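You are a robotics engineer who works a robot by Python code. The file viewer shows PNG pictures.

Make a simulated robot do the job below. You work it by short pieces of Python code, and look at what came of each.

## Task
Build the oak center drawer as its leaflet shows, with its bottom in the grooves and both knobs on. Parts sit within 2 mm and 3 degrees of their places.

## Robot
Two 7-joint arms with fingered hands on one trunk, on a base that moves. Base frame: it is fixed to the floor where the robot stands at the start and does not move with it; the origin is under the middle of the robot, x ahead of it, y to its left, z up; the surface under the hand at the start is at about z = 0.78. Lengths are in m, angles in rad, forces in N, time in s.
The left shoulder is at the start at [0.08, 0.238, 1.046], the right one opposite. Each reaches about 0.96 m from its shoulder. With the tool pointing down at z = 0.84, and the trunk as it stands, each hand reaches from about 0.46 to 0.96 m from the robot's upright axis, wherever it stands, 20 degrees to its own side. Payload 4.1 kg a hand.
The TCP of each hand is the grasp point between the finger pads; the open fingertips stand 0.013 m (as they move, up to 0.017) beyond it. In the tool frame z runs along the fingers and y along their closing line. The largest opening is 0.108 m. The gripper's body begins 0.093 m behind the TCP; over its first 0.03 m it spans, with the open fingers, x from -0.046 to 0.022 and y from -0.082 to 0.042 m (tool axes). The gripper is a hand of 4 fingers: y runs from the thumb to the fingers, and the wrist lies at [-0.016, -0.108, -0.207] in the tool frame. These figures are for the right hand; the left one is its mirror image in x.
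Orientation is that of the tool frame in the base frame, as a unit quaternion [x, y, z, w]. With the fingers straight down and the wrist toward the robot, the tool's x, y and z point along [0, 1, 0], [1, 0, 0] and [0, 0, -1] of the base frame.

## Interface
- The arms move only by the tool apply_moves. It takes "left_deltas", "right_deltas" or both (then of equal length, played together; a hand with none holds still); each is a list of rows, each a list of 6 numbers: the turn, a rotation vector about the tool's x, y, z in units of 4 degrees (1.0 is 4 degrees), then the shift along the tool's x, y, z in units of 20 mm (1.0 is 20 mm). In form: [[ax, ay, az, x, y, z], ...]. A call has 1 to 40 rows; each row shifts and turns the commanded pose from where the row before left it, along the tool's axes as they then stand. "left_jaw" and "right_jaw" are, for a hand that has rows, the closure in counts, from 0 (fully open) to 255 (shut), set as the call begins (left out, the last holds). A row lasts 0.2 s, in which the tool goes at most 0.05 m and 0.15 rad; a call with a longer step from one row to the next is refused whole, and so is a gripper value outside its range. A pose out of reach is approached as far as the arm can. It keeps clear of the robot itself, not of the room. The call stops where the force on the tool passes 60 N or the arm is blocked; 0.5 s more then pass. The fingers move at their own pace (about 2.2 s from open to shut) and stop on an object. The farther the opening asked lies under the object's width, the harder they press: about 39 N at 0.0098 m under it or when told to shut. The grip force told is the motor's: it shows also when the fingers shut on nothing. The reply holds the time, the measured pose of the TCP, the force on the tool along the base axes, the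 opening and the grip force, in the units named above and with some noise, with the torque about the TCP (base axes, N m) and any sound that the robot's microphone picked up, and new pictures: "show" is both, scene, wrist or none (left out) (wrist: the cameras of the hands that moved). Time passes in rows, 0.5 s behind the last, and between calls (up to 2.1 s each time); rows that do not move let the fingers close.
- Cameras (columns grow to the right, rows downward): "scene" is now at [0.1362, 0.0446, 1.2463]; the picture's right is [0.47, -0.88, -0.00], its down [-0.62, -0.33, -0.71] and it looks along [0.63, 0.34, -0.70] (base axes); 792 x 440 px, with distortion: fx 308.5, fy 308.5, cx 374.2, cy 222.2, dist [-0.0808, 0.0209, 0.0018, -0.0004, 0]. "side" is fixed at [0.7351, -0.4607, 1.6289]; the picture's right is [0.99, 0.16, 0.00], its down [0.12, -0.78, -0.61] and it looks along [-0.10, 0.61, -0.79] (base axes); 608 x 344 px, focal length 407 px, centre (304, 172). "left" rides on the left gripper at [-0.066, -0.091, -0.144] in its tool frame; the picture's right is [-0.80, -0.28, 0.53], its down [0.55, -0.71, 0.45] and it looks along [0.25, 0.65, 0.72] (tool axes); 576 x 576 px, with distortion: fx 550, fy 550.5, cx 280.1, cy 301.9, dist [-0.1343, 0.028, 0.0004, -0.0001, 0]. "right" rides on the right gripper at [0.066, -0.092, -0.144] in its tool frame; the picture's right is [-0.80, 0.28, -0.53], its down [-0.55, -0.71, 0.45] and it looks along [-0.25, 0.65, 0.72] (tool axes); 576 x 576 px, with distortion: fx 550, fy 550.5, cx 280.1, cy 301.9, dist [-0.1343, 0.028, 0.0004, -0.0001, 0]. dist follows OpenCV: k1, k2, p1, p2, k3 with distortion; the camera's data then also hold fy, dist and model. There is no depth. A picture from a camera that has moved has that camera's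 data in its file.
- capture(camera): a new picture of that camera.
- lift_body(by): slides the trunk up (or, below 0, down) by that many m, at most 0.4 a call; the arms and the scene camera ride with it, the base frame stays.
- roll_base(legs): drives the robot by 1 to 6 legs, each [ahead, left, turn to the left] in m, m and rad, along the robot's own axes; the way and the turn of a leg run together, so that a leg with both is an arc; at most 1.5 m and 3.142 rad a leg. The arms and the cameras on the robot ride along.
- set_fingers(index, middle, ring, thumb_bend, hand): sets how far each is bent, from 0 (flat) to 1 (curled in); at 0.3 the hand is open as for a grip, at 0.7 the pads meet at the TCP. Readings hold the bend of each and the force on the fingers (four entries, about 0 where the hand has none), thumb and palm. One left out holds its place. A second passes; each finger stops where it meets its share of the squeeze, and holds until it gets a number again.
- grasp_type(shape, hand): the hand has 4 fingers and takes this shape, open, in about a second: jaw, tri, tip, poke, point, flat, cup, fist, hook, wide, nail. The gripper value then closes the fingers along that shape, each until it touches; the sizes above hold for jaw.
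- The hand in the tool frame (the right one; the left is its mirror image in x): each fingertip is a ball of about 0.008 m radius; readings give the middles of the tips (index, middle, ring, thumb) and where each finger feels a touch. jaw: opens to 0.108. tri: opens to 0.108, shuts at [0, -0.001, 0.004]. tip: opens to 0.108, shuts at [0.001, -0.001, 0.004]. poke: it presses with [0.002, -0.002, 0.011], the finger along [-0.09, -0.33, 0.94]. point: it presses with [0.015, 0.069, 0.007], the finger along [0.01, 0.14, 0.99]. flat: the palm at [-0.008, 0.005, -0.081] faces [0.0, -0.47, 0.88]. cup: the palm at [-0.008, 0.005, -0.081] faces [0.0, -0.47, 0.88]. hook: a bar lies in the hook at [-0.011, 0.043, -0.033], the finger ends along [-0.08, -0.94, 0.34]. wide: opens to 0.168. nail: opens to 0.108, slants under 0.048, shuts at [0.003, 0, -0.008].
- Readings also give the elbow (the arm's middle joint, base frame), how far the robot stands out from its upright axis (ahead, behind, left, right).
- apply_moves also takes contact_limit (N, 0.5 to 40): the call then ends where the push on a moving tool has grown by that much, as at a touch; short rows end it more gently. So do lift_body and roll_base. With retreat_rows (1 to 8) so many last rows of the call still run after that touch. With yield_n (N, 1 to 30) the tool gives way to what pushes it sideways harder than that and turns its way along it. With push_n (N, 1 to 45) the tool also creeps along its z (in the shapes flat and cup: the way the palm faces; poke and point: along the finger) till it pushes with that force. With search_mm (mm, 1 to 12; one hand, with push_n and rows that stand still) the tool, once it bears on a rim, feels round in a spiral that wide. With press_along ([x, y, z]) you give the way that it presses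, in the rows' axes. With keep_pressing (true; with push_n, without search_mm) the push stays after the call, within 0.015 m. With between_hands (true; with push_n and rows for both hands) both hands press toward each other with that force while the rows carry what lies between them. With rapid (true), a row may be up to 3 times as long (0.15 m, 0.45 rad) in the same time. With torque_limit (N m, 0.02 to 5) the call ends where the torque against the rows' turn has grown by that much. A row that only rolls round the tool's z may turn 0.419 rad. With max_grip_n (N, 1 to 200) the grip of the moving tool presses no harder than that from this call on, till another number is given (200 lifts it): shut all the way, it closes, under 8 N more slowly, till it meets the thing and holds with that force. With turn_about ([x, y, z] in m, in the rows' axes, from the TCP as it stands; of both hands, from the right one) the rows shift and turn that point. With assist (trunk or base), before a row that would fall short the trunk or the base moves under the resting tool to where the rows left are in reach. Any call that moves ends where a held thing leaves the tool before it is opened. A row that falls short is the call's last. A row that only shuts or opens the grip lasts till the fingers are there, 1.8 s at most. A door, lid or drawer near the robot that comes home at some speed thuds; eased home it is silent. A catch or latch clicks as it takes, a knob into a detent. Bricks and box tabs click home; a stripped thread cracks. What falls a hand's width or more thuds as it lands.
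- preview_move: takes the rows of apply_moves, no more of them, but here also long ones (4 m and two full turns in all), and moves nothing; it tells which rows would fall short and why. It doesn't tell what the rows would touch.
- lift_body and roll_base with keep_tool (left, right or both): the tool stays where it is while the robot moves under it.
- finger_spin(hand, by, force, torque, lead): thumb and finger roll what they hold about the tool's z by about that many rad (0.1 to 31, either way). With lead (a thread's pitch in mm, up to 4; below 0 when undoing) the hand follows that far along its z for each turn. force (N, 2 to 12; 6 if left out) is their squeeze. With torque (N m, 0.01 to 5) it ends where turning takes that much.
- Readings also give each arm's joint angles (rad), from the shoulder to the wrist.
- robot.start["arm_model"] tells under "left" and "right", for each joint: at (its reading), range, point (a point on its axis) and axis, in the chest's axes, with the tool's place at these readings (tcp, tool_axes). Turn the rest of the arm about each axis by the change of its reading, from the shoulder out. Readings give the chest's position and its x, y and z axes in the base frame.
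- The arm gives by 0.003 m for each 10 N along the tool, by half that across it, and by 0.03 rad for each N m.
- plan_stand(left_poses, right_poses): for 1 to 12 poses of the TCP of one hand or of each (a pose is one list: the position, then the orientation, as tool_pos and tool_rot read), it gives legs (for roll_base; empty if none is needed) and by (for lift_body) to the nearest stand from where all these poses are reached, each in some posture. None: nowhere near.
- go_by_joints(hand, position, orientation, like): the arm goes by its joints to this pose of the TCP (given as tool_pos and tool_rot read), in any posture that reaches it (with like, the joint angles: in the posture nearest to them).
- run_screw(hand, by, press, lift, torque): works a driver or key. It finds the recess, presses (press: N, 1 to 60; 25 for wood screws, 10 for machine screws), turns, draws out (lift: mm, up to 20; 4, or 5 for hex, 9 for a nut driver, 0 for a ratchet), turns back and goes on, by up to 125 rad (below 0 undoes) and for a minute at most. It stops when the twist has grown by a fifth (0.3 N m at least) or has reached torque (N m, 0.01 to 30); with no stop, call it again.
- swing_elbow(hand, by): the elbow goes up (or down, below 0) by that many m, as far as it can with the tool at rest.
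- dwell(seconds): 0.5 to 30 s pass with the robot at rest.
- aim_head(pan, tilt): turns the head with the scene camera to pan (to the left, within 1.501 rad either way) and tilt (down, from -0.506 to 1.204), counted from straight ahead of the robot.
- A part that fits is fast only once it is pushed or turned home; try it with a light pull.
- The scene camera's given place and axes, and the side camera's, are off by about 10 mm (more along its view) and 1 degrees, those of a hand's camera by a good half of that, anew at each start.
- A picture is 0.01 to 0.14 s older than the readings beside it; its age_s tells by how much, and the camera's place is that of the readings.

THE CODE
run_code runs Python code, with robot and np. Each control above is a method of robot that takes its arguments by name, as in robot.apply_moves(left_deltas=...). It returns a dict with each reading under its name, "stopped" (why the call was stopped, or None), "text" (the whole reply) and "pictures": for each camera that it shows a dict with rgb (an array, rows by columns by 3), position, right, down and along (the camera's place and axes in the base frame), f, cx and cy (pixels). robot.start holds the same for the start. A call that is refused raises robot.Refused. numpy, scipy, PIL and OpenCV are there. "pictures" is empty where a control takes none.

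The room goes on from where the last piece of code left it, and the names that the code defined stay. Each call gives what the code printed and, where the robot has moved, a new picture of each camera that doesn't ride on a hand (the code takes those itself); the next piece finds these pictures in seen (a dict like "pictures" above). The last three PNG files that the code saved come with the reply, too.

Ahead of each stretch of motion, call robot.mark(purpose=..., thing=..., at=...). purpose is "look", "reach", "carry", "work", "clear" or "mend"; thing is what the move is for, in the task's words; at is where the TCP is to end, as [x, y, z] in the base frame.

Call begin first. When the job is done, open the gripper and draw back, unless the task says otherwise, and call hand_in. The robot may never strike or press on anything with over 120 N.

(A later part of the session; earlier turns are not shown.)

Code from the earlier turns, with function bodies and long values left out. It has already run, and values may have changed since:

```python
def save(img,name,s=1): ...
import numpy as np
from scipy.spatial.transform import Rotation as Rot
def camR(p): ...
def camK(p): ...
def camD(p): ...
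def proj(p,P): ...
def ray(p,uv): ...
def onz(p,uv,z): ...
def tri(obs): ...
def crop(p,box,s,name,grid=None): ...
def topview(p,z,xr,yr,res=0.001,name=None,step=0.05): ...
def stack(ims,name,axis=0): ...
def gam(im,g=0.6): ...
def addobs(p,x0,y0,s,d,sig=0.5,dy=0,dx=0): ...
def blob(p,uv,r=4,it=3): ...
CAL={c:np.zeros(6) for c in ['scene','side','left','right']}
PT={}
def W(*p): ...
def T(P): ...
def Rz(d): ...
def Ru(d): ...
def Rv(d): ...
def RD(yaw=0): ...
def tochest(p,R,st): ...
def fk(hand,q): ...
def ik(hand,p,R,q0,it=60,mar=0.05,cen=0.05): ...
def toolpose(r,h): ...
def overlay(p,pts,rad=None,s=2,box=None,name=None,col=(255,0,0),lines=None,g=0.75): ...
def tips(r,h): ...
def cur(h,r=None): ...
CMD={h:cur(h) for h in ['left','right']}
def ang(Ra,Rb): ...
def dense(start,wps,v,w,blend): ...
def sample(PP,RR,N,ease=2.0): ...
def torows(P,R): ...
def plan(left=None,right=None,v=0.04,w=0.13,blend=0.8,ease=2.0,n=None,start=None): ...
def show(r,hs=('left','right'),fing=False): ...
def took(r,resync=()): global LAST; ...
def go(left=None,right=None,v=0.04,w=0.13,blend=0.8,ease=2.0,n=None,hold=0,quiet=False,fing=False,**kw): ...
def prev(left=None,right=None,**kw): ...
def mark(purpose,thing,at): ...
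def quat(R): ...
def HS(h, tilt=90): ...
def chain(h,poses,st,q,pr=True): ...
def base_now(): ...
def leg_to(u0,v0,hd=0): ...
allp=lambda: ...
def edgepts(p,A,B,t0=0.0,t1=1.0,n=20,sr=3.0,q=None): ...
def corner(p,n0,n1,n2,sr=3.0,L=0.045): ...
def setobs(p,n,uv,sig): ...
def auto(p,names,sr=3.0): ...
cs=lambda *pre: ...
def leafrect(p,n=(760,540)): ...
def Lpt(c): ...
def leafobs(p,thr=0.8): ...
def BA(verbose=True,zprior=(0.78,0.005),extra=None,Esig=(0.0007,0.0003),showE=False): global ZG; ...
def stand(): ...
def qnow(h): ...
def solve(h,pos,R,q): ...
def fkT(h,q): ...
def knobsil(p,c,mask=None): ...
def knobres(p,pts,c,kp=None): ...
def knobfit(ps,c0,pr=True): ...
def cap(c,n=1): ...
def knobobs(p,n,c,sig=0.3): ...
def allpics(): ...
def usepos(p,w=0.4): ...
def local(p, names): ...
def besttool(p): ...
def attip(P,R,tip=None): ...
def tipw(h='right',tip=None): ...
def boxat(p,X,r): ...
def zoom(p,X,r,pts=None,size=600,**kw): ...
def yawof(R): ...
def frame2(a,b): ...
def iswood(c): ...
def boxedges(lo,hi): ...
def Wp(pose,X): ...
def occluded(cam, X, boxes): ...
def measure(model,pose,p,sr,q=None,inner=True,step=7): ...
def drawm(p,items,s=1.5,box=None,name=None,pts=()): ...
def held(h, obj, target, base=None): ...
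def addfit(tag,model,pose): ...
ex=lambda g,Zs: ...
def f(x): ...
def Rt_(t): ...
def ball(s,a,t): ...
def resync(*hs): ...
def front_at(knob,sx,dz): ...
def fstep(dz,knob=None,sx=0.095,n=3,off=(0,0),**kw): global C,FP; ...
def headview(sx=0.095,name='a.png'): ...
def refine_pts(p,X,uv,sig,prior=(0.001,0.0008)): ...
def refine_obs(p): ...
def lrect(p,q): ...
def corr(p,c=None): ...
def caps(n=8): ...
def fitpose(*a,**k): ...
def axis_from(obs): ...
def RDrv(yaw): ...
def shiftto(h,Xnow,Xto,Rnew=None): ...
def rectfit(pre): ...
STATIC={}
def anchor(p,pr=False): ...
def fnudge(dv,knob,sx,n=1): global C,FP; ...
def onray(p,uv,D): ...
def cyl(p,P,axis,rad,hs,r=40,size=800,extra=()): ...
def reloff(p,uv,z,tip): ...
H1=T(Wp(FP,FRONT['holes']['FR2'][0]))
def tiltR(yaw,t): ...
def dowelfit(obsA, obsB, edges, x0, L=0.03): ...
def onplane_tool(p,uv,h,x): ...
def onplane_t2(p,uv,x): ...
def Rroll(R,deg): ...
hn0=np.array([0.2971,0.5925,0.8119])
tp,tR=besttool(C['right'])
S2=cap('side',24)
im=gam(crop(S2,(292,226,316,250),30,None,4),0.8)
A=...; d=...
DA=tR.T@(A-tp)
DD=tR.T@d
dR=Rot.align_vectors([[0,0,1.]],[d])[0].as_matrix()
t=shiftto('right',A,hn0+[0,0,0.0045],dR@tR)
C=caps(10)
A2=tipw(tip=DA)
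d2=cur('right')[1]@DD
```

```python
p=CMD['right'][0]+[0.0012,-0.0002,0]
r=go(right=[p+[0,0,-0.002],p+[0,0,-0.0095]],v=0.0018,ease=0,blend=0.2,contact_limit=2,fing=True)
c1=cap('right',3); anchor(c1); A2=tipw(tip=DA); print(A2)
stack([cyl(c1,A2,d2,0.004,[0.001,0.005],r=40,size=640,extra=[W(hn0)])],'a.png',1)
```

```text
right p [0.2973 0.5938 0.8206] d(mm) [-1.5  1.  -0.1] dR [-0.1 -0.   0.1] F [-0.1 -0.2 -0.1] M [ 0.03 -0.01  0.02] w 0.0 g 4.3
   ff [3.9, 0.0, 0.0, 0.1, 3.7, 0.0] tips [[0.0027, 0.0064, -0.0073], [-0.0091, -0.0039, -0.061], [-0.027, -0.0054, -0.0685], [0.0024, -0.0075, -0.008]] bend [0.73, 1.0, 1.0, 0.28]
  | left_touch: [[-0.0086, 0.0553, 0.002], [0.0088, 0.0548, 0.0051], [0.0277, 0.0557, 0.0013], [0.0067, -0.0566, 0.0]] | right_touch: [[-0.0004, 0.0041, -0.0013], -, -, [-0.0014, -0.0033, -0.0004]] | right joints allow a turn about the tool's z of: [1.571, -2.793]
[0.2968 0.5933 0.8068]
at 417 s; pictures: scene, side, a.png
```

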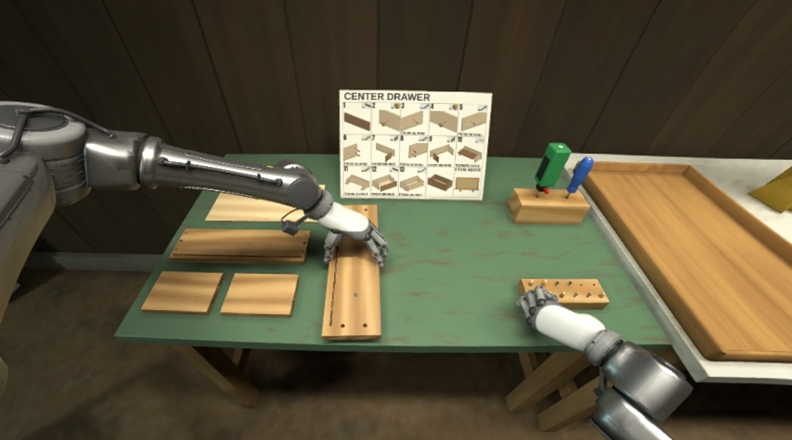

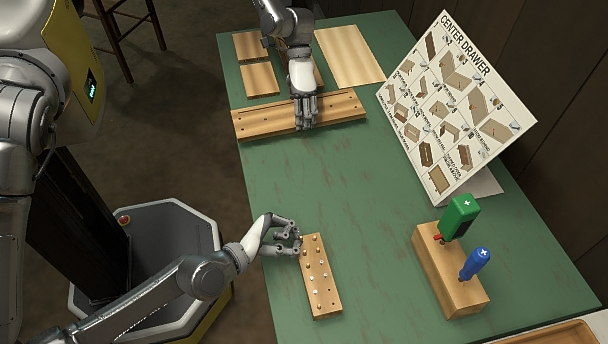

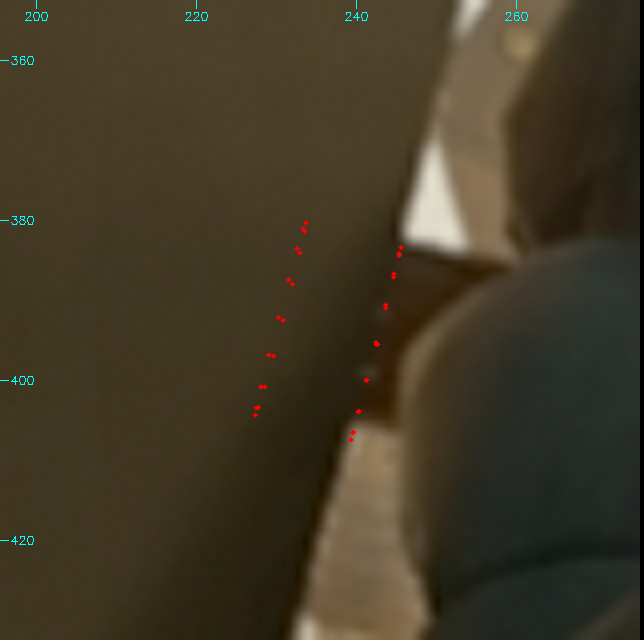

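```python
p,R=CMD['right']
go(right=[p],n=2,ease=0,right_jaw=218,quiet=True)
PIN3=np.array([0.0,-0.001,0.004])
tg=attip(np.r_[hn0[:2],0.8212],RD(58),PIN3)
mark('mend','dowel',tg[0])
r=go(right=[p+[0,-0.006,0.018],(tg[0]+[0,-0.003,0.035],tiltR(70,-35)),(tg[0]+[0,0,0.028],tg[1])],quiet=True)
took(robot.grasp_type(shape='tri',hand='right'))
r=go(right=[CMD['right'][0]+[0,0,-0.006]],n=8,ease=0,right_jaw=208,fing=True)
C=caps(4)
X=W(hn0+[0,0,0.0127])
stack([zoom(C['right'],X,90,[X,W(hn0),PT['f0'],PT['n1']]+list(tips(r,'right')),size=720),zoom(C['scene'],X,25,[X],size=700)],'a.png',1)
```

```text
right p [0.2935 0.5922 0.8473] d(mm) [-2.8 -0.8  0.1] dR [-0.2 -0.   0.2] F [ 0.2 -0.2  0.4] M [ 0.02  0.   -0.01] w 0.0192 g 0.0
   ff [0.0, 0.0, 0.0, 0.1, 0.0, 0.1] tips [[0.0085, 0.0172, 0.004], [-0.0092, 0.0181, 0.004], [-0.0271, -0.0084, -0.0598], [-0.0008, -0.0176, 0.0031]] bend [0.63, 0.62, 0.95, 0.63]
  | left_touch: [[-0.0091, 0.0551, 0.0017], [0.0102, 0.055, 0.0047], [0.0263, 0.0545, 0.0008], [0.0069, -0.0574, 0.0006]] | right joints allow a turn about the tool's z of: [1.92, -3.316]
at 426 s; pictures: scene, side, a.png
```

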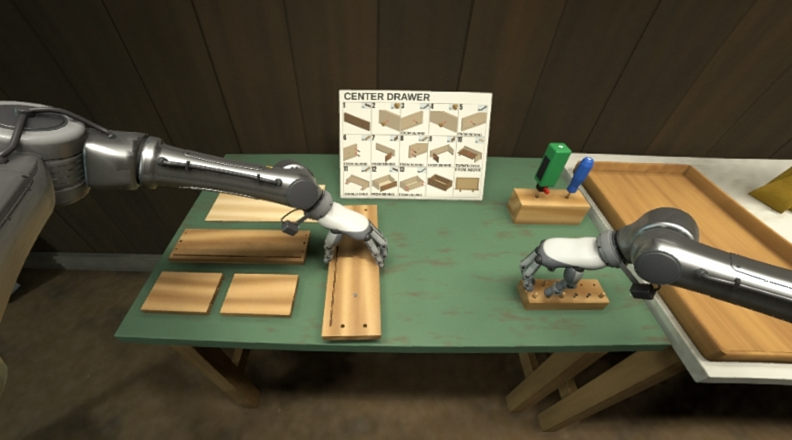

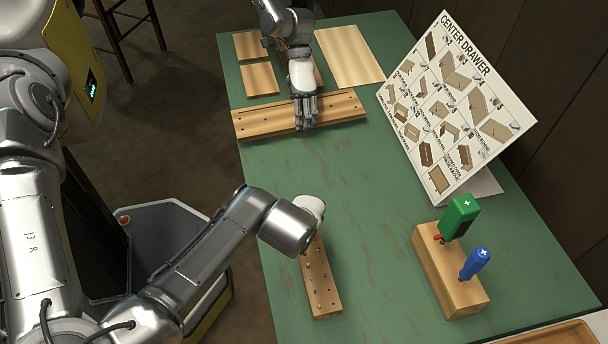

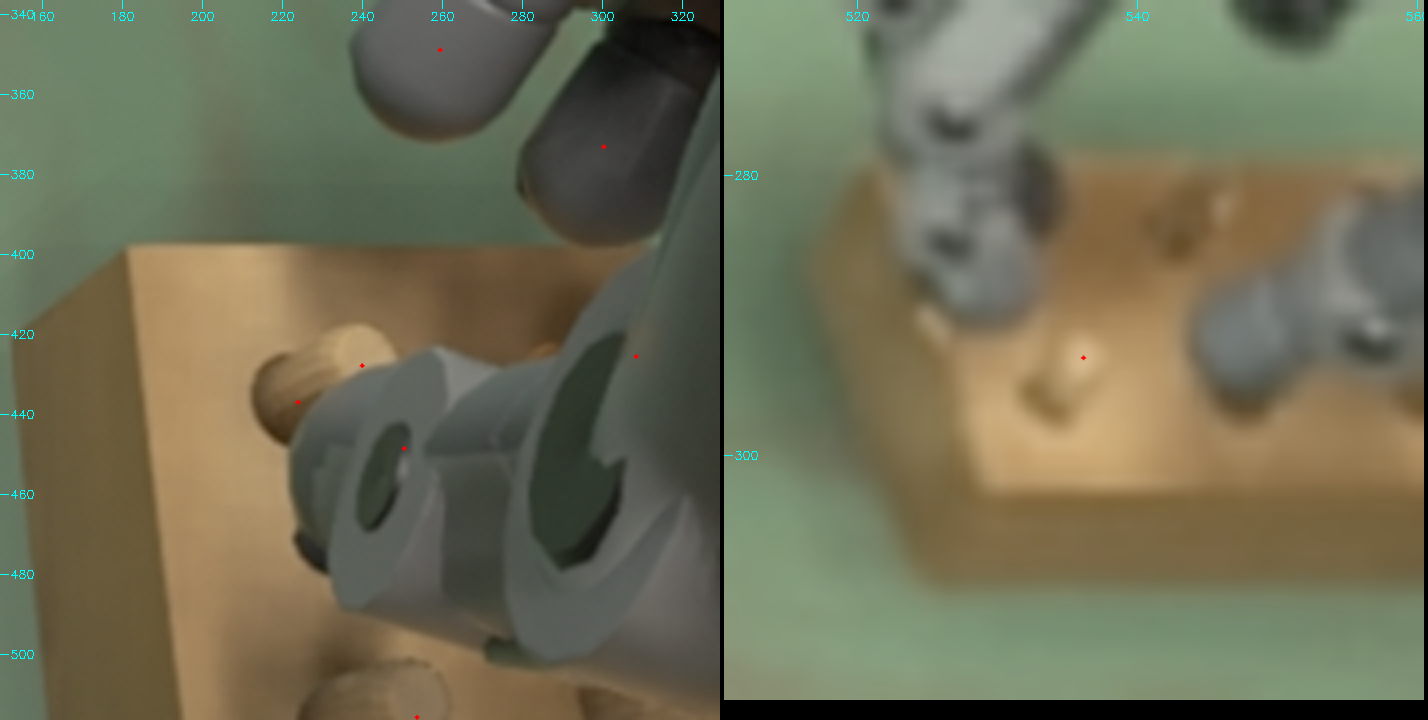

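```python
d,X=reloff(C['right'],(240,426),0.8246,PIN3); print(d,X)
tp,tR=besttool(C['right'])
p=CMD['right'][0]+np.r_[d[:2],0.8252-tp[2]]
r=go(right=[p+[0,0,0.012],p],v=0.008,ease=1,contact_limit=4,fing=True)
r=go(right=[CMD['right'][0]],n=6,ease=0,right_jaw=255,max_grip_n=8,fing=True)
c1=cap('right',2)
stack([overlay(c1,[W(hn0),W(tipw(tip=PIN3))]+list(tips(r,'right')),s=4,box=(180,330,360,510))],'a.png',1)
```

```text
[ 0.0015  0.0012 -0.0183] [0.2962 0.5933 0.8246]
right p [0.2967 0.5952 0.8248] d(mm) [-1.1  1.  -0.7] dR [-0.2 -0.   0.2] F [ 0.1 -0.6 -0.8] M [-0.01 -0.01 -0.03] w 0.0192 g 0.1
   ff [0.1, 0.0, 0.1, 0.1, 0.0, 0.0] tips [[0.0085, 0.0172, 0.004], [-0.0092, 0.0181, 0.004], [-0.0271, -0.0084, -0.0598], [-0.0008, -0.0176, 0.0031]] bend [0.63, 0.62, 0.95, 0.63]
  | left_touch: [[-0.009, 0.0554, 0.0026], [0.01, 0.0552, 0.005], [0.0267, 0.055, 0.0012], [0.0069, -0.0571, 0.0002]] | right joints allow a turn about the tool's z of: [1.92, -3.316]
right p [0.2968 0.5951 0.825 ] d(mm) [-1.   0.9 -0.5] dR [-0.2 -0.   0.2] F [ 0.2 -0.3  0. ] M [ 0.01 -0.04 -0.04] w 0.0003 g 5.4
   ff [3.1, 2.1, 0.0, 0.0, 3.6, 0.0] tips [[0.0094, 0.0082, 0.0038], [-0.0103, 0.0016, 0.003], [-0.0273, -0.0056, -0.0687], [0.0017, -0.0061, 0.0026]] bend [0.7, 0.72, 1.0, 0.71]
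  | left_mean force: [-0.13, 0.25, -3.81] | left_touch: [[-0.0087, 0.0557, 0.0014], [0.0089, 0.0549, 0.0055], [0.0272, 0.0559, 0.0009], [0.0074, -0.0571, -0.0002]] | right_mean force: [0.07, -0.52, -0.01] | right_touch: [[0.003, 0.0061, 0.0029], [-0.0043, 0.0045, 0.0035], -, [-0.0002, 0.0002, 0.0043]] | right joints allow a turn about the tool's z of: [1.92, -3.316]
at 431 s; pictures: scene, side, a.png
```

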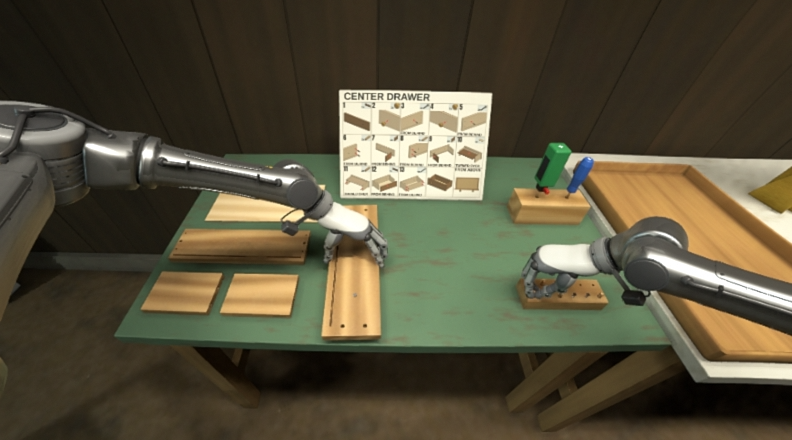

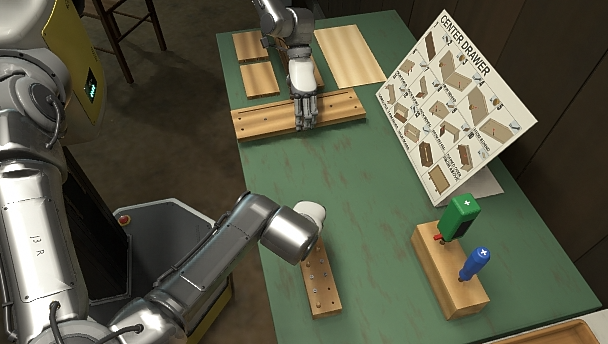

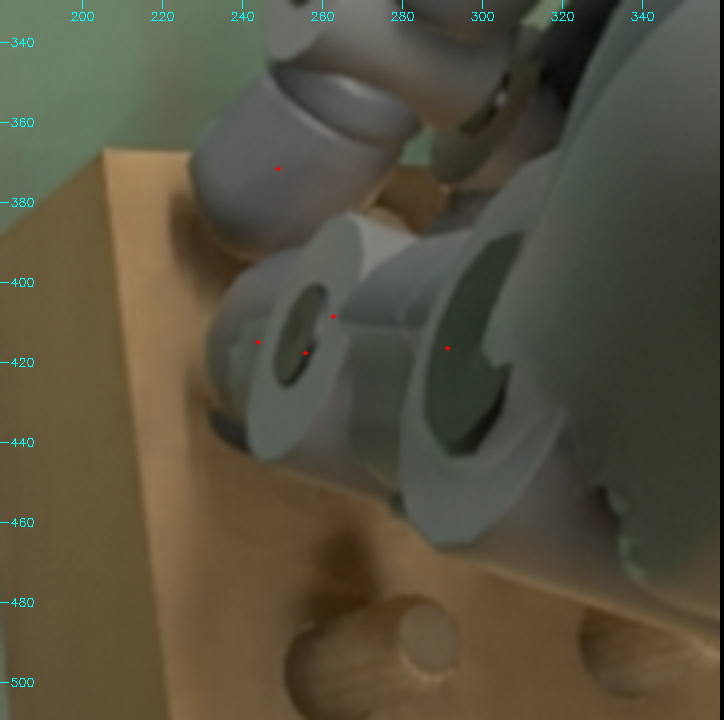

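```python
C=caps(4)
po=fitpose(STATIC['bl'][0],STATIC['bl'][1],[C['right'],C['scene'],C['side']],(5,2)); print(STATIC['bl'])
X=W(hn0+[0,0,0.0127])
stack([zoom(C['right'],X,110,[X,W(hn0),PT['bl_nl'],PT['n1'],PT['n2']],size=660),zoom(C['scene'],X,18,[X,W(hn0),PT['bl_nl']],size=684)],'a.png',1)
```

```text
fit [0.3701 0.6087 0.8114] rot [-0.25 -0.32 -1.25] sd [0.33 0.31 0.43] [0.37 0.44 0.23]
    right 45 edge mad 0.11 holes  cam [-0.  -0.2  0. ]
    scene 32 edge mad 0.13 holes  cam [-0.  0. -0.]
    side 19 edge mad 0.16 holes  cam [0.  0.1 0. ]
({'boxes': [((np.float64(-0.09025726886646834), np.float64(-0.030311558955633085), np.float64(-0.030905963297712558)), (np.float64(0.09025726886646834), np.float64(0.030311558955633085), 0))], 'holes': {}}, (array([0.3722, 0.6072, 0.8119]), array([[ 1.    ,  0.0006,  0.    ],
       [-0.0006,  1.    , -0.    ],
       [-0.    ,  0.    ,  1.    ]])))
at 431 s; pictures: a.png
```

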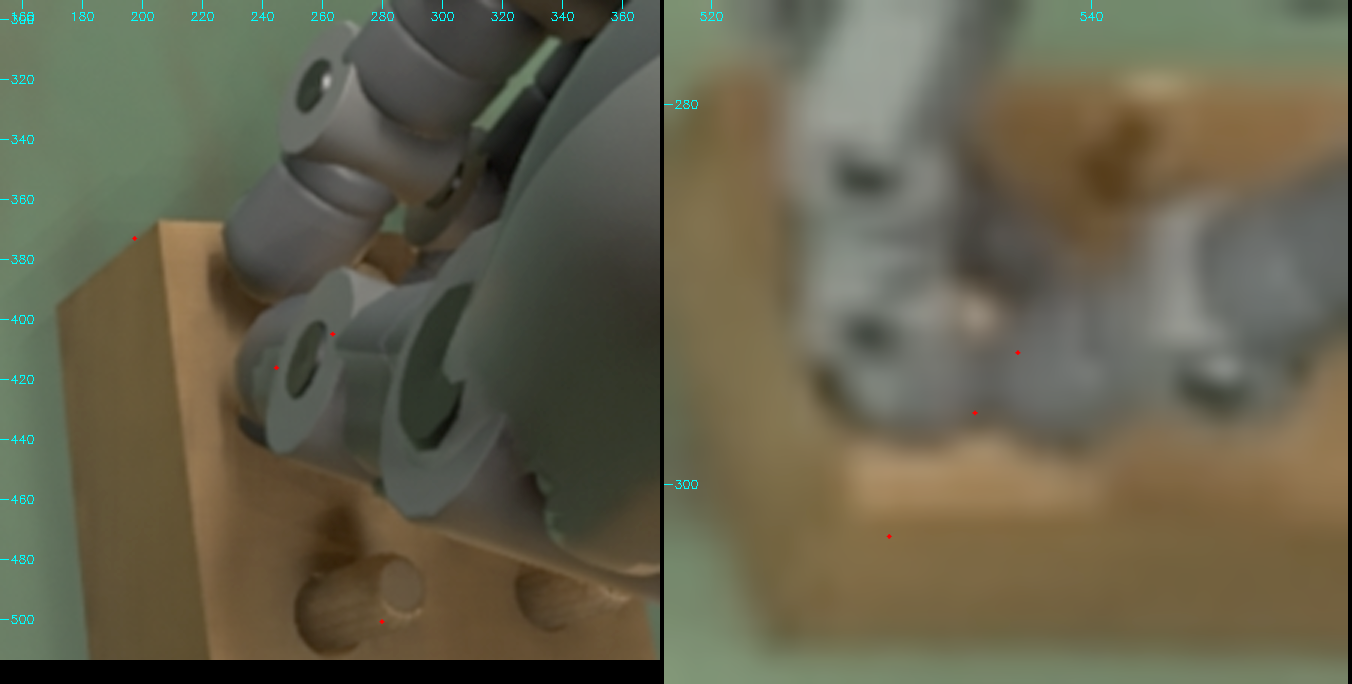

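```python
BLK=STATIC.pop('bl'); BLP=(np.r_[po[0][:2],0.8119],Rz(-1.25))
p=CMD['right'][0].copy()
DT=np.array([-0.0005,0.003,0.031])
tg=attip(np.r_[H1[:2],0.8243+0.008],RD(70),DT)
mark('carry','dowel',tg[0]-[0,0,0.018])
r=go(right=[p+[0,0,0.028]],v=0.008,ease=1,fing=True)
cA={c:cap(c,3) for c in ['right','scene','side']}
if min(r['right_finger forces'][0],r['right_finger forces'][4])>1.5:
    r=go(right=[(np.array([0.22,0.59,0.88]),RD(60)),(np.array([-0.03,0.55,0.88]),RD(70)),(tg[0]+[0.005,0.003,0.010],tg[1]),tg],v=0.035,hold=2,fing=True)
C=caps()
X=W(tipw(tip=DT))
stack([zoom(C['right'],X,60,[X,W(H1)],size=600),zoom(C['scene'],X,20,[X,W(H1)],size=600),zoom(C['side'],X,20,[X,W(H1)],size=600)],'a.png',1)
X=W(np.array([0.295,0.596,0.835]))
stack([zoom(cA['right'],X,60,[],size=600),zoom(cA['scene'],X,20,[],size=600)],'b.png',1)
```

```text
right p [0.2956 0.5965 0.853 ] d(mm) [-2.2  2.2 -0.5] dR [-0.1 -0.2  0.2] F [-0.3 -0.5 -0.4] M [ 0.02  0.02 -0.04] w 0.0003 g 8.0
   ff [0.0, 0.0, 0.0, 0.0, 0.0, 0.0] tips [[0.009, 0.0044, 0.0033], [-0.0099, -0.0008, 0.0028], [-0.027, -0.0048, -0.0715], [0.0013, -0.0026, 0.0012]] bend [0.7, 0.72, 1.0, 0.7]
  | left_touch: [[-0.0091, 0.0547, 0.0019], [0.0095, 0.0554, 0.0049], [0.0278, 0.0551, 0.0014], [0.0066, -0.0565, -0.0017]] | right joints allow a turn about the tool's z of: [1.92, -3.316]
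at 433 s; pictures: scene, side, a.png, b.png
```

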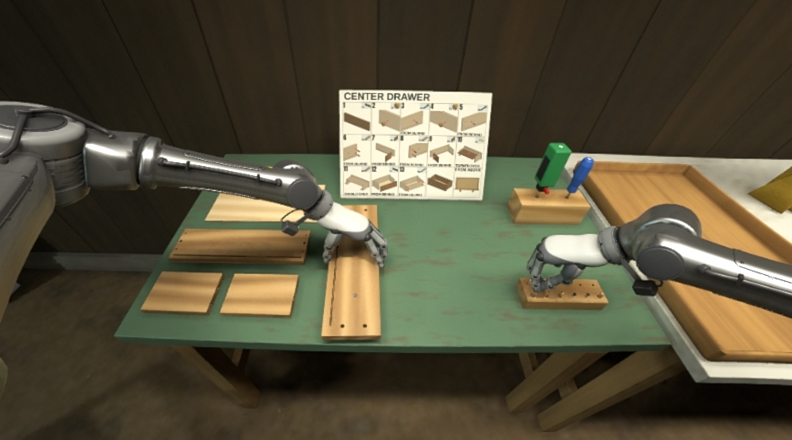

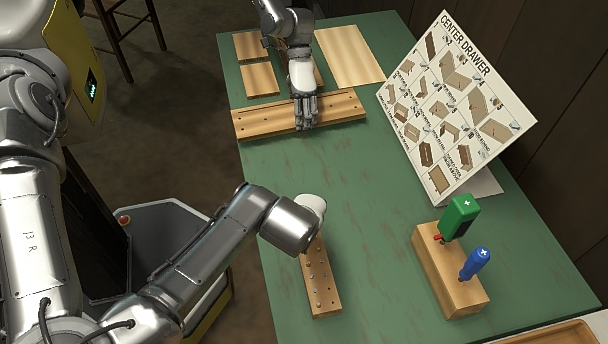

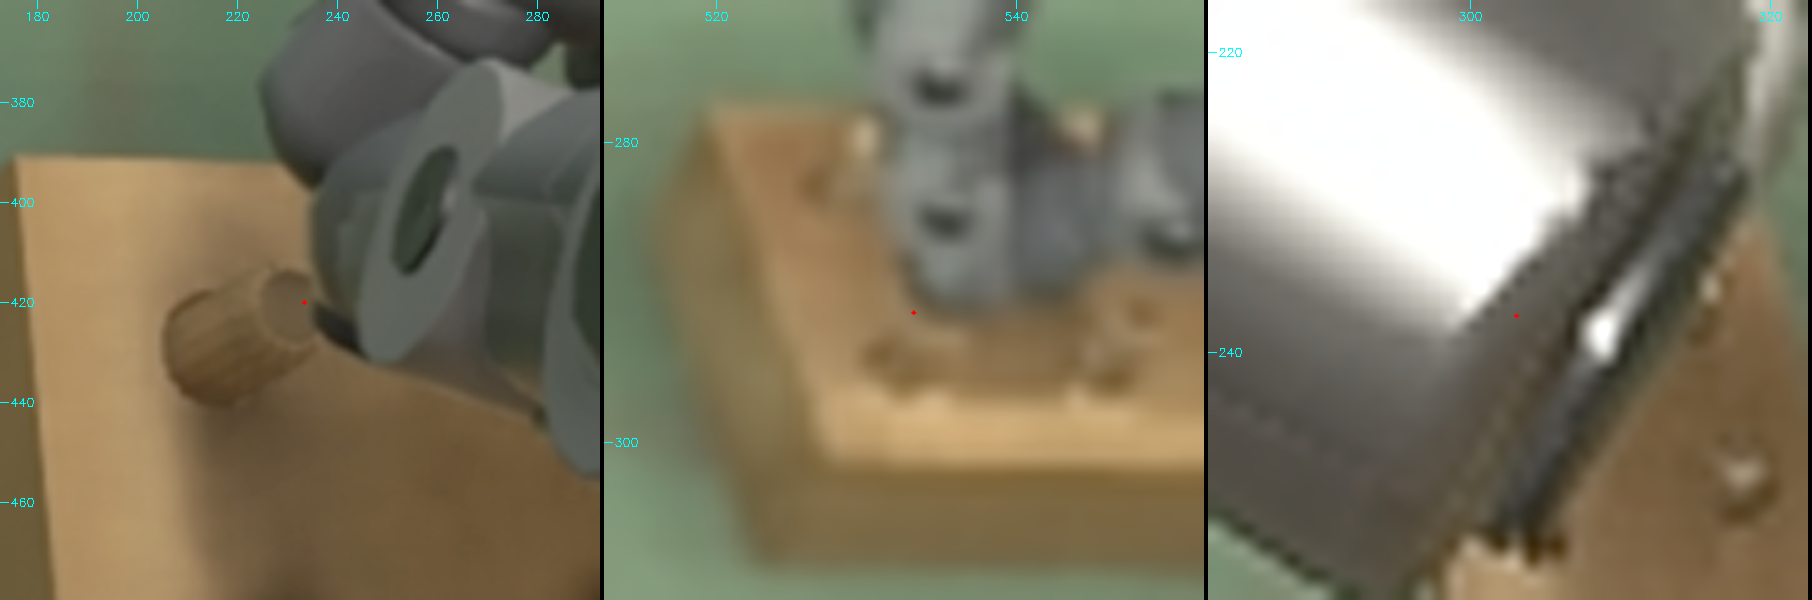

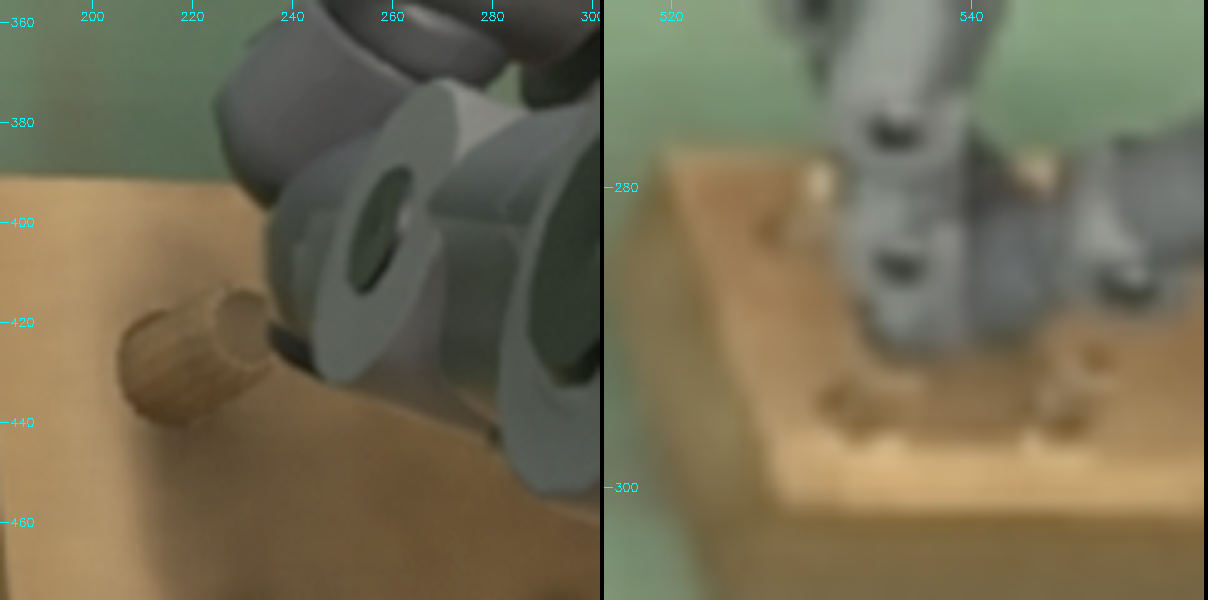

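```python
PIN=np.array([0.0018,-0.0005,0.004])
mark('mend','dowel',np.r_[hn0[:2],0.825])
took(robot.grasp_type(shape='tip',hand='right'))
d,X=reloff(C['right'],(230.3,420.8),0.8246,PIN); print(d,X)
tp,tR=besttool(C['right'])
p=CMD['right'][0]+np.r_[d[:2],0.8250-tp[2]]
r=go(right=[p+[0,0,0.024]],n=7,ease=0,right_jaw=200,max_grip_n=5,quiet=True)
r=go(right=[p],v=0.008,ease=1,contact_limit=4,fing=True)
c1=cap('right',3)
stack([overlay(c1,[W(X),W(tipw(tip=PIN)+[0,0,0.0036])]+list(tips(r,'right')),s=4,box=(180,330,360,510))],'a.png',1)
```

```text
[-0.0008  0.0026 -0.0247] [0.2935 0.5968 0.8246]
right p [0.2971 0.5994 0.825 ] d(mm) [ 0.1  2.6 -0.1] dR [-0.2 -0.   0.2] F [ 0.6 -0.1  0.5] M [ 0.01 -0.03 -0.02] w 0.0254 g 0.1
   ff [0.0, 0.0, 0.1, 0.1, 0.0, 0.0] tips [[-0.0001, 0.0192, 0.0039], [-0.0091, -0.0042, -0.0506], [-0.0265, -0.0076, -0.0596], [-0.0011, -0.0216, 0.0033]] bend [0.61, 0.93, 0.95, 0.61]
  | left_touch: [[-0.0099, 0.054, 0.0024], [0.0105, 0.0548, 0.0049], [0.0284, 0.0559, 0.0015], [0.0077, -0.0574, 0.0004]] | right joints allow a turn about the tool's z of: [1.92, -3.316]
at 440 s; pictures: scene, side, a.png
```

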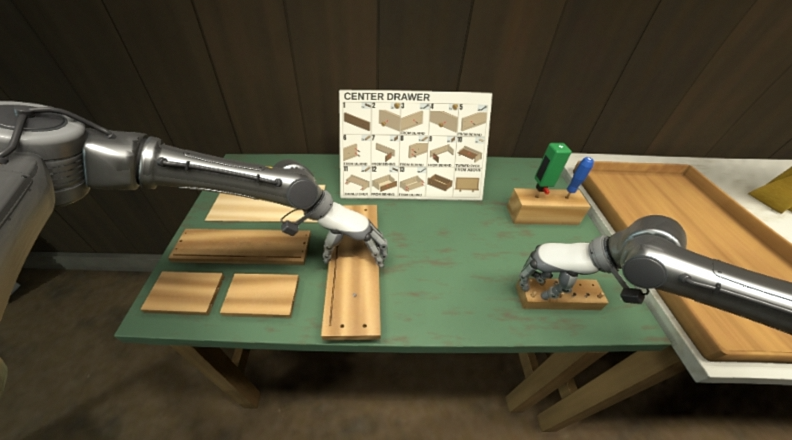

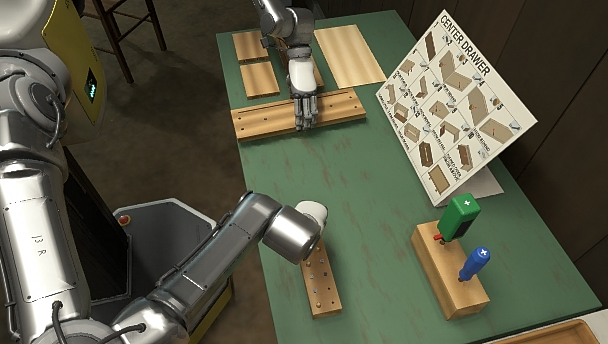

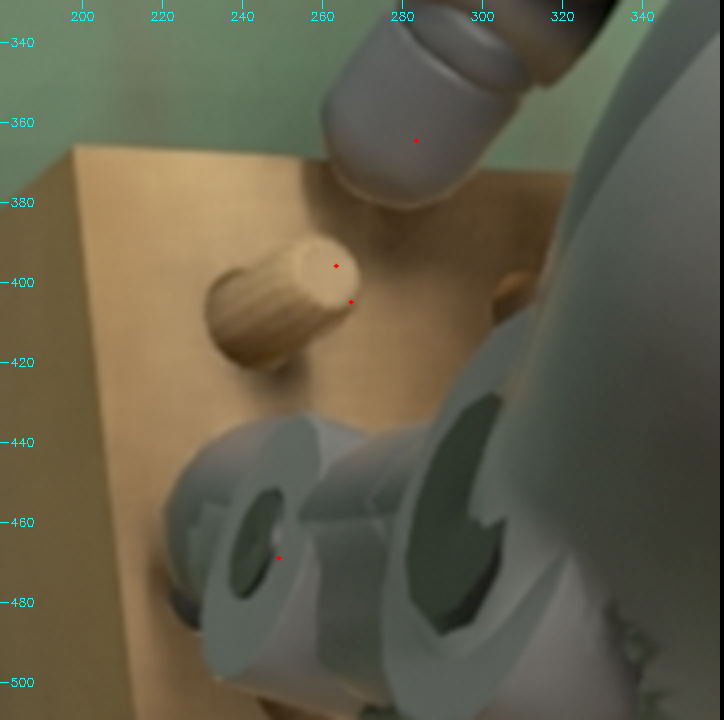

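```python
d,X=reloff(c1,(261,397.5),0.8246,PIN); tp,tR=besttool(c1); print('top',d,tR.T@np.r_[d[:2],0])
d2,X2=reloff(c1,(242.5,409),0.8119,PIN); print('hole',d2,tR.T@np.r_[d2[:2],0])
dd=np.r_[(0.7*d+0.3*d2)[:2],0]
r=go(right=[CMD['right'][0]+dd],n=2,ease=0,hold=1)
c1=cap('right',3)
stack([overlay(c1,[W(tipw(tip=PIN)+[0,0,0.0036])]+list(tips(r,'right')),s=6,box=(210,360,330,480))],'a.png',1)
```

```text
top [-0.0005 -0.0011  0.0037] [ 0.0012 -0.0002  0.    ]
hole [-0.0005 -0.001  -0.009 ] [ 0.0011 -0.0001  0.    ]
right p [0.2964 0.5985 0.8255] d(mm) [-0.1  2.8  0.4] dR [-0.2 -0.   0.2] F [ 0.3 -0.6 -0.7] M [0.02 0.05 0.03] w 0.0254 g 0.1
  | left_touch: [[-0.0092, 0.054, 0.0015], [0.0084, 0.0553, 0.0051], [0.0273, 0.0545, 0.0007], [0.0076, -0.0571, 0.0004]] | right joints allow a turn about the tool's z of: [1.92, -3.316]
at 442 s; pictures: scene, side, a.png
```

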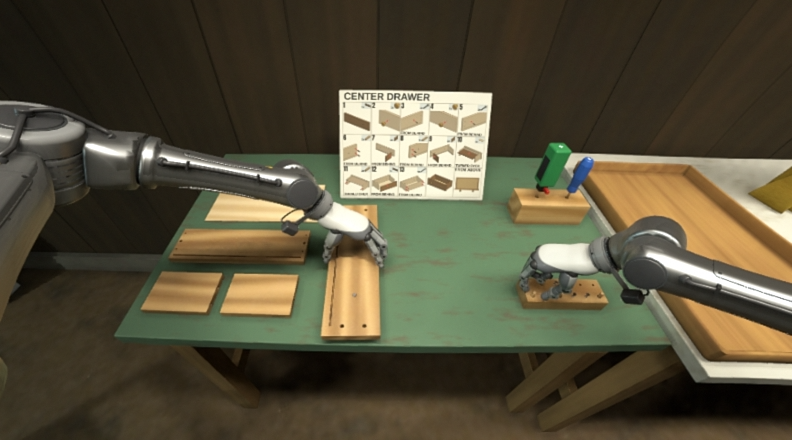

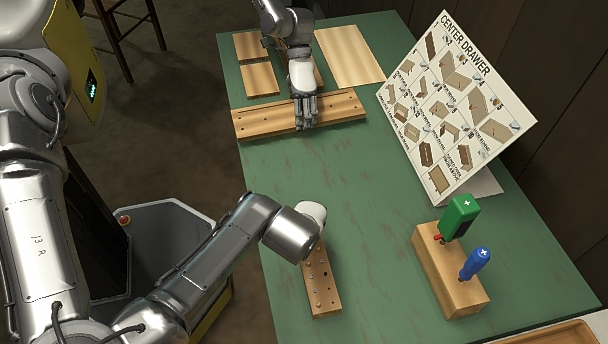

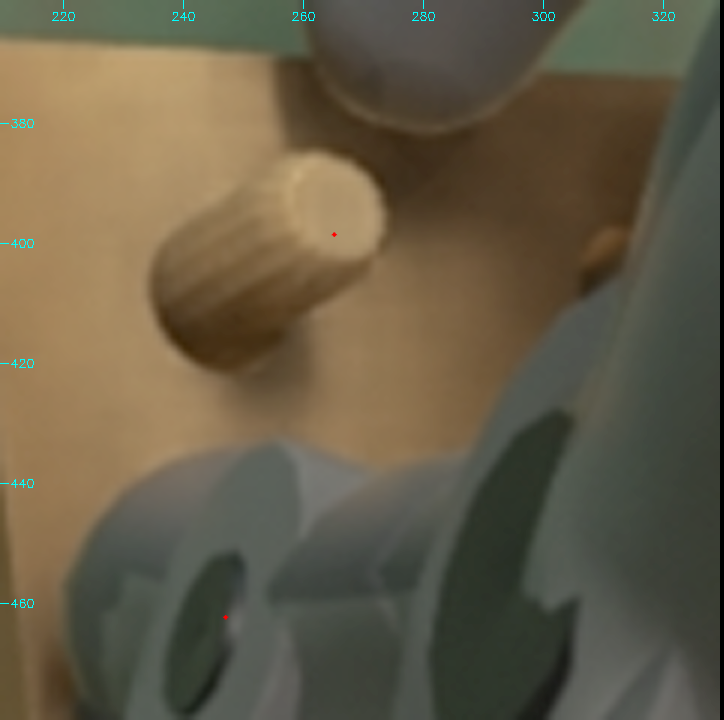

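```python
def dtool(p,uv,z):
    q=corr(p,CAL[p['name']]); tp,tR=besttool(p); return tR.T@(T(onz(q,uv,z)[0])-tp)
print('top',dtool(c1,(265.5,393.5),0.8246),'hole',dtool(c1,(246,408.3),0.8119))
r=go(right=[CMD['right'][0]],n=7,ease=0,right_jaw=255,max_grip_n=5,fing=True)
c1=cap('right',3)
stack([overlay(c1,[],s=6,box=(210,360,330,480))],'a.png',1)
```

```text
top [0.002  0.0015 0.0002] hole [0.0019 0.0003 0.0129]
right p [0.2963 0.5986 0.8256] d(mm) [-0.2  2.8  0.5] dR [-0.2 -0.   0.2] F [-0.1 -0.3  0.3] M [-0.03  0.    0.  ] w 0.0039 g 4.7
   ff [4.8, 0.1, 0.0, 0.0, 4.4, 0.1] tips [[0.0007, 0.0087, 0.0046], [-0.0096, -0.0038, -0.0614], [-0.0267, -0.0064, -0.0687], [0.0012, -0.0107, 0.0028]] bend [0.69, 0.99, 1.0, 0.68]
  | left_mean force: [-0.05, 0.29, -2.93] | left_touch: [[-0.0091, 0.0541, 0.0021], [0.0084, 0.0552, 0.0054], [0.0267, 0.0547, 0.0012], [0.0068, -0.0574, 0.0001]] | right_mean force: [0.0, 0.32, 0.31] | right_touch: [[0.0015, 0.0034, 0.0054], -, -, [0.0021, -0.0049, 0.0038]] | right joints allow a turn about the tool's z of: [1.92, -3.316]
at 445 s; pictures: scene, side, a.png
```

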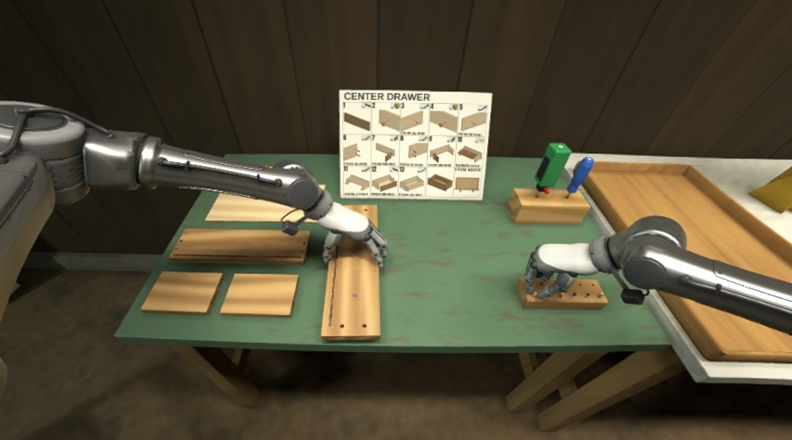

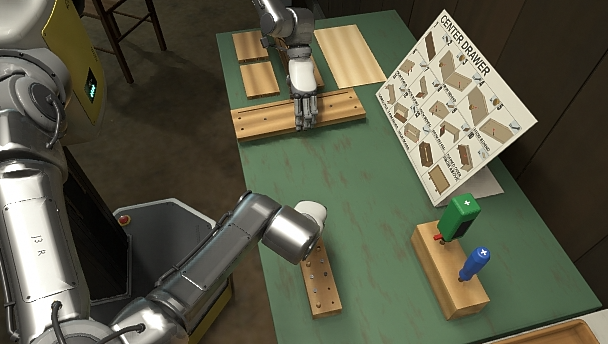

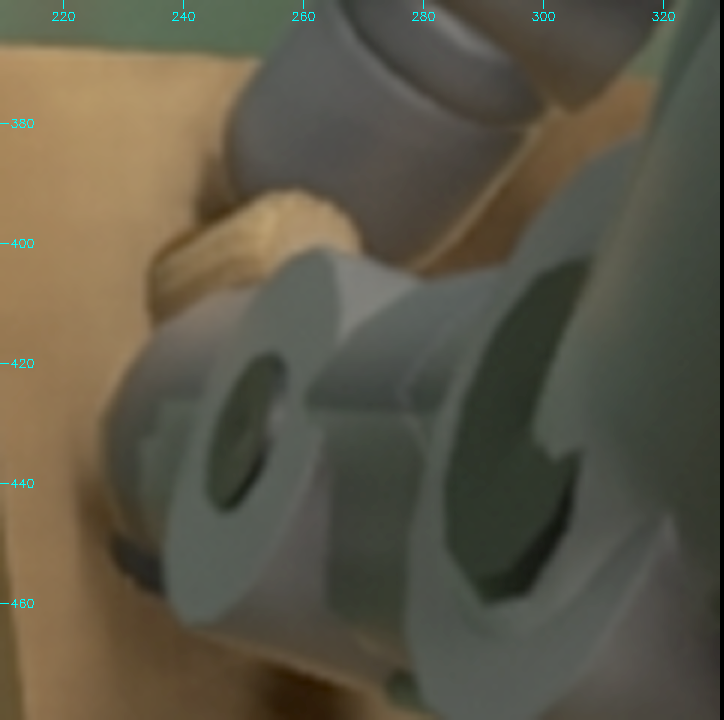

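```python
p=CMD['right'][0].copy()
mark('carry','dowel',tg[0]-[0,0,0.018])
r=go(right=[p+[0,0,0.028]],v=0.008,ease=1,fing=True)
cA={c:cap(c,3) for c in ['right','scene']}
X=W(np.array([0.295,0.597,0.835]))
stack([overlay(cA['right'],[],s=6,box=(200,360,320,480)),zoom(cA['scene'],X,18,[],size=720)],'a.png',1)
```

```text
right p [0.2943 0.5976 0.8524] d(mm) [-2.3  1.9 -0.7] dR [-0.1 -0.1  0.2] F [ 0.2 -0.4 -0.5] M [0.   0.01 0.01] w 0.0039 g 5.0
   ff [4.4, 0.0, 0.0, 0.1, 4.5, 0.0] tips [[0.0007, 0.0087, 0.0046], [-0.0096, -0.0038, -0.0614], [-0.0267, -0.0064, -0.0687], [0.0012, -0.0107, 0.0028]] bend [0.69, 0.99, 1.0, 0.68]
  | left_touch: [[-0.009, 0.0546, 0.0032], [0.0098, 0.0552, 0.005], [0.0291, 0.0551, 0.0012], [0.0066, -0.0571, -0.0004]] | right_touch: [[0.0024, 0.0015, 0.005], -, -, [0.0013, -0.0049, 0.0041]] | right joints allow a turn about the tool's z of: [1.92, -3.316]
at 447 s; pictures: scene, side, a.png
```

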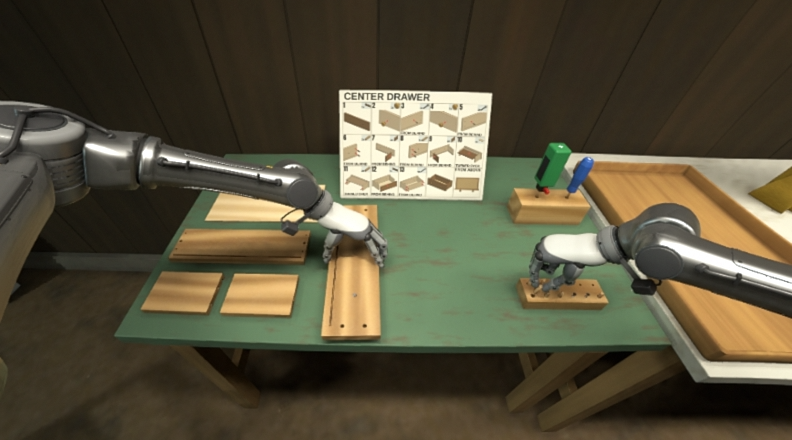

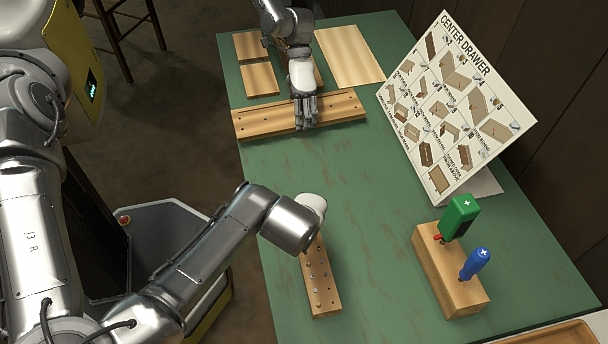

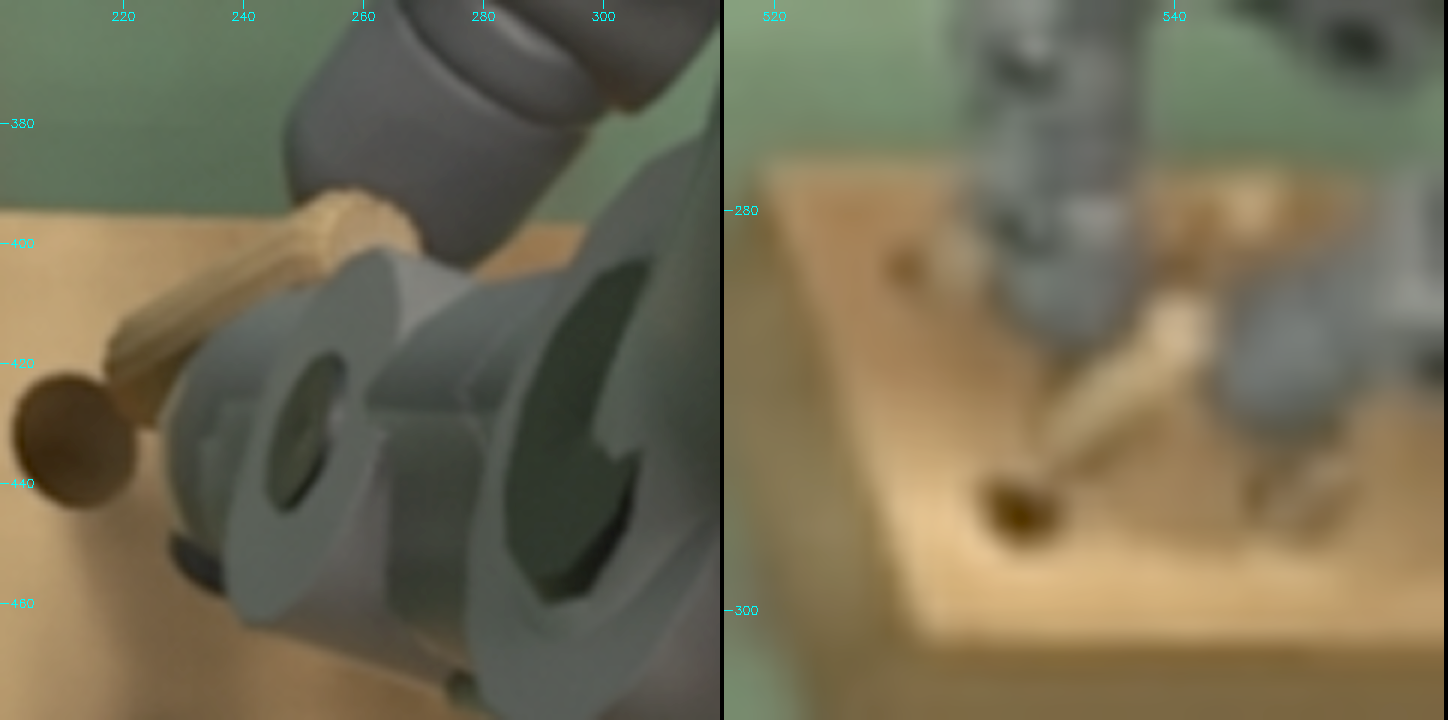

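```python
def toolray(h,uv,z,p):
    q=corr(p,CAL[h]); tp,tR=besttool(p); o=tR.T@(T(q['position'])-tp); d=tR.T@T(ray(q,uv)[0]); return o+d*(z-o[2])/d[2]
def toolpix(p,X):
    q=corr(p,CAL[p['name']]); tp,tR=besttool(p); return proj(q,W(tp+np.array(X)@tR.T))
DTOP=toolray('right',(261,400.5),0.0002,cA['right']); DT=toolray('right',(225.3,421.3),0.0295,cA['right']); print(DTOP,DT)
dax=(DT-DTOP)/np.linalg.norm(DT-DTOP); print(dax)
def Rupright(yaw,ax): return RD(yaw)@Rot.align_vectors([[0,0,1.]],[ax])[0].as_matrix()
resync('right')
tg=attip(np.r_[H1[:2],0.8243+0.007],Rupright(70,dax),DT)
r=go(right=[(np.array([0.22,0.59,0.878]),RD(60)),(np.array([-0.03,0.55,0.878]),tg[1]),(tg[0]+[0.005,0.003,0.010],tg[1]),tg],v=0.035,hold=2,fing=True)
C=caps()
X=W(tipw(tip=DT))
stack([overlay(C['right'],[X,W(H1)],s=6,box=(190,360,310,480)),zoom(C['scene'],X,18,[X,W(H1)],size=720)],'a.png',1)
```

```text
[ 0.0027 -0.0017  0.0002] [0.0015 0.0007 0.0295]
[-0.0393  0.0837  0.9957]
right p [-0.1087  0.5194  0.8606] d(mm) [-0.1 -0.7 -0.1] dR [0.3 0.2 0.2] F [0.  0.5 0.1] M [ 0.01 -0.02 -0.01] w 0.0025 g 3.2
   ff [2.6, 0.0, 0.1, 0.0, 2.6, 0.0] tips [[0.0017, 0.0087, 0.0049], [-0.0084, -0.0043, -0.0579], [-0.0272, -0.0072, -0.0657], [0.0012, -0.0107, 0.0028]] bend [0.68, 0.97, 0.99, 0.68]
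  | left_mean force: [0.05, -0.44, -2.08] | left_touch: [[-0.0072, 0.0543, 0.0022], [0.0097, 0.0541, 0.0051], [0.0281, 0.0551, 0.001], [0.0057, -0.0567, 0.0009]] | right_mean force: [0.04, -0.01, 0.11] | right_touch: [[0.0029, 0.0038, 0.0046], -, -, [0.0025, -0.0052, 0.0033]] | right joints allow a turn about the tool's z of: [1.047, -1.571]
at 452 s; pictures: scene, side, a.png
```

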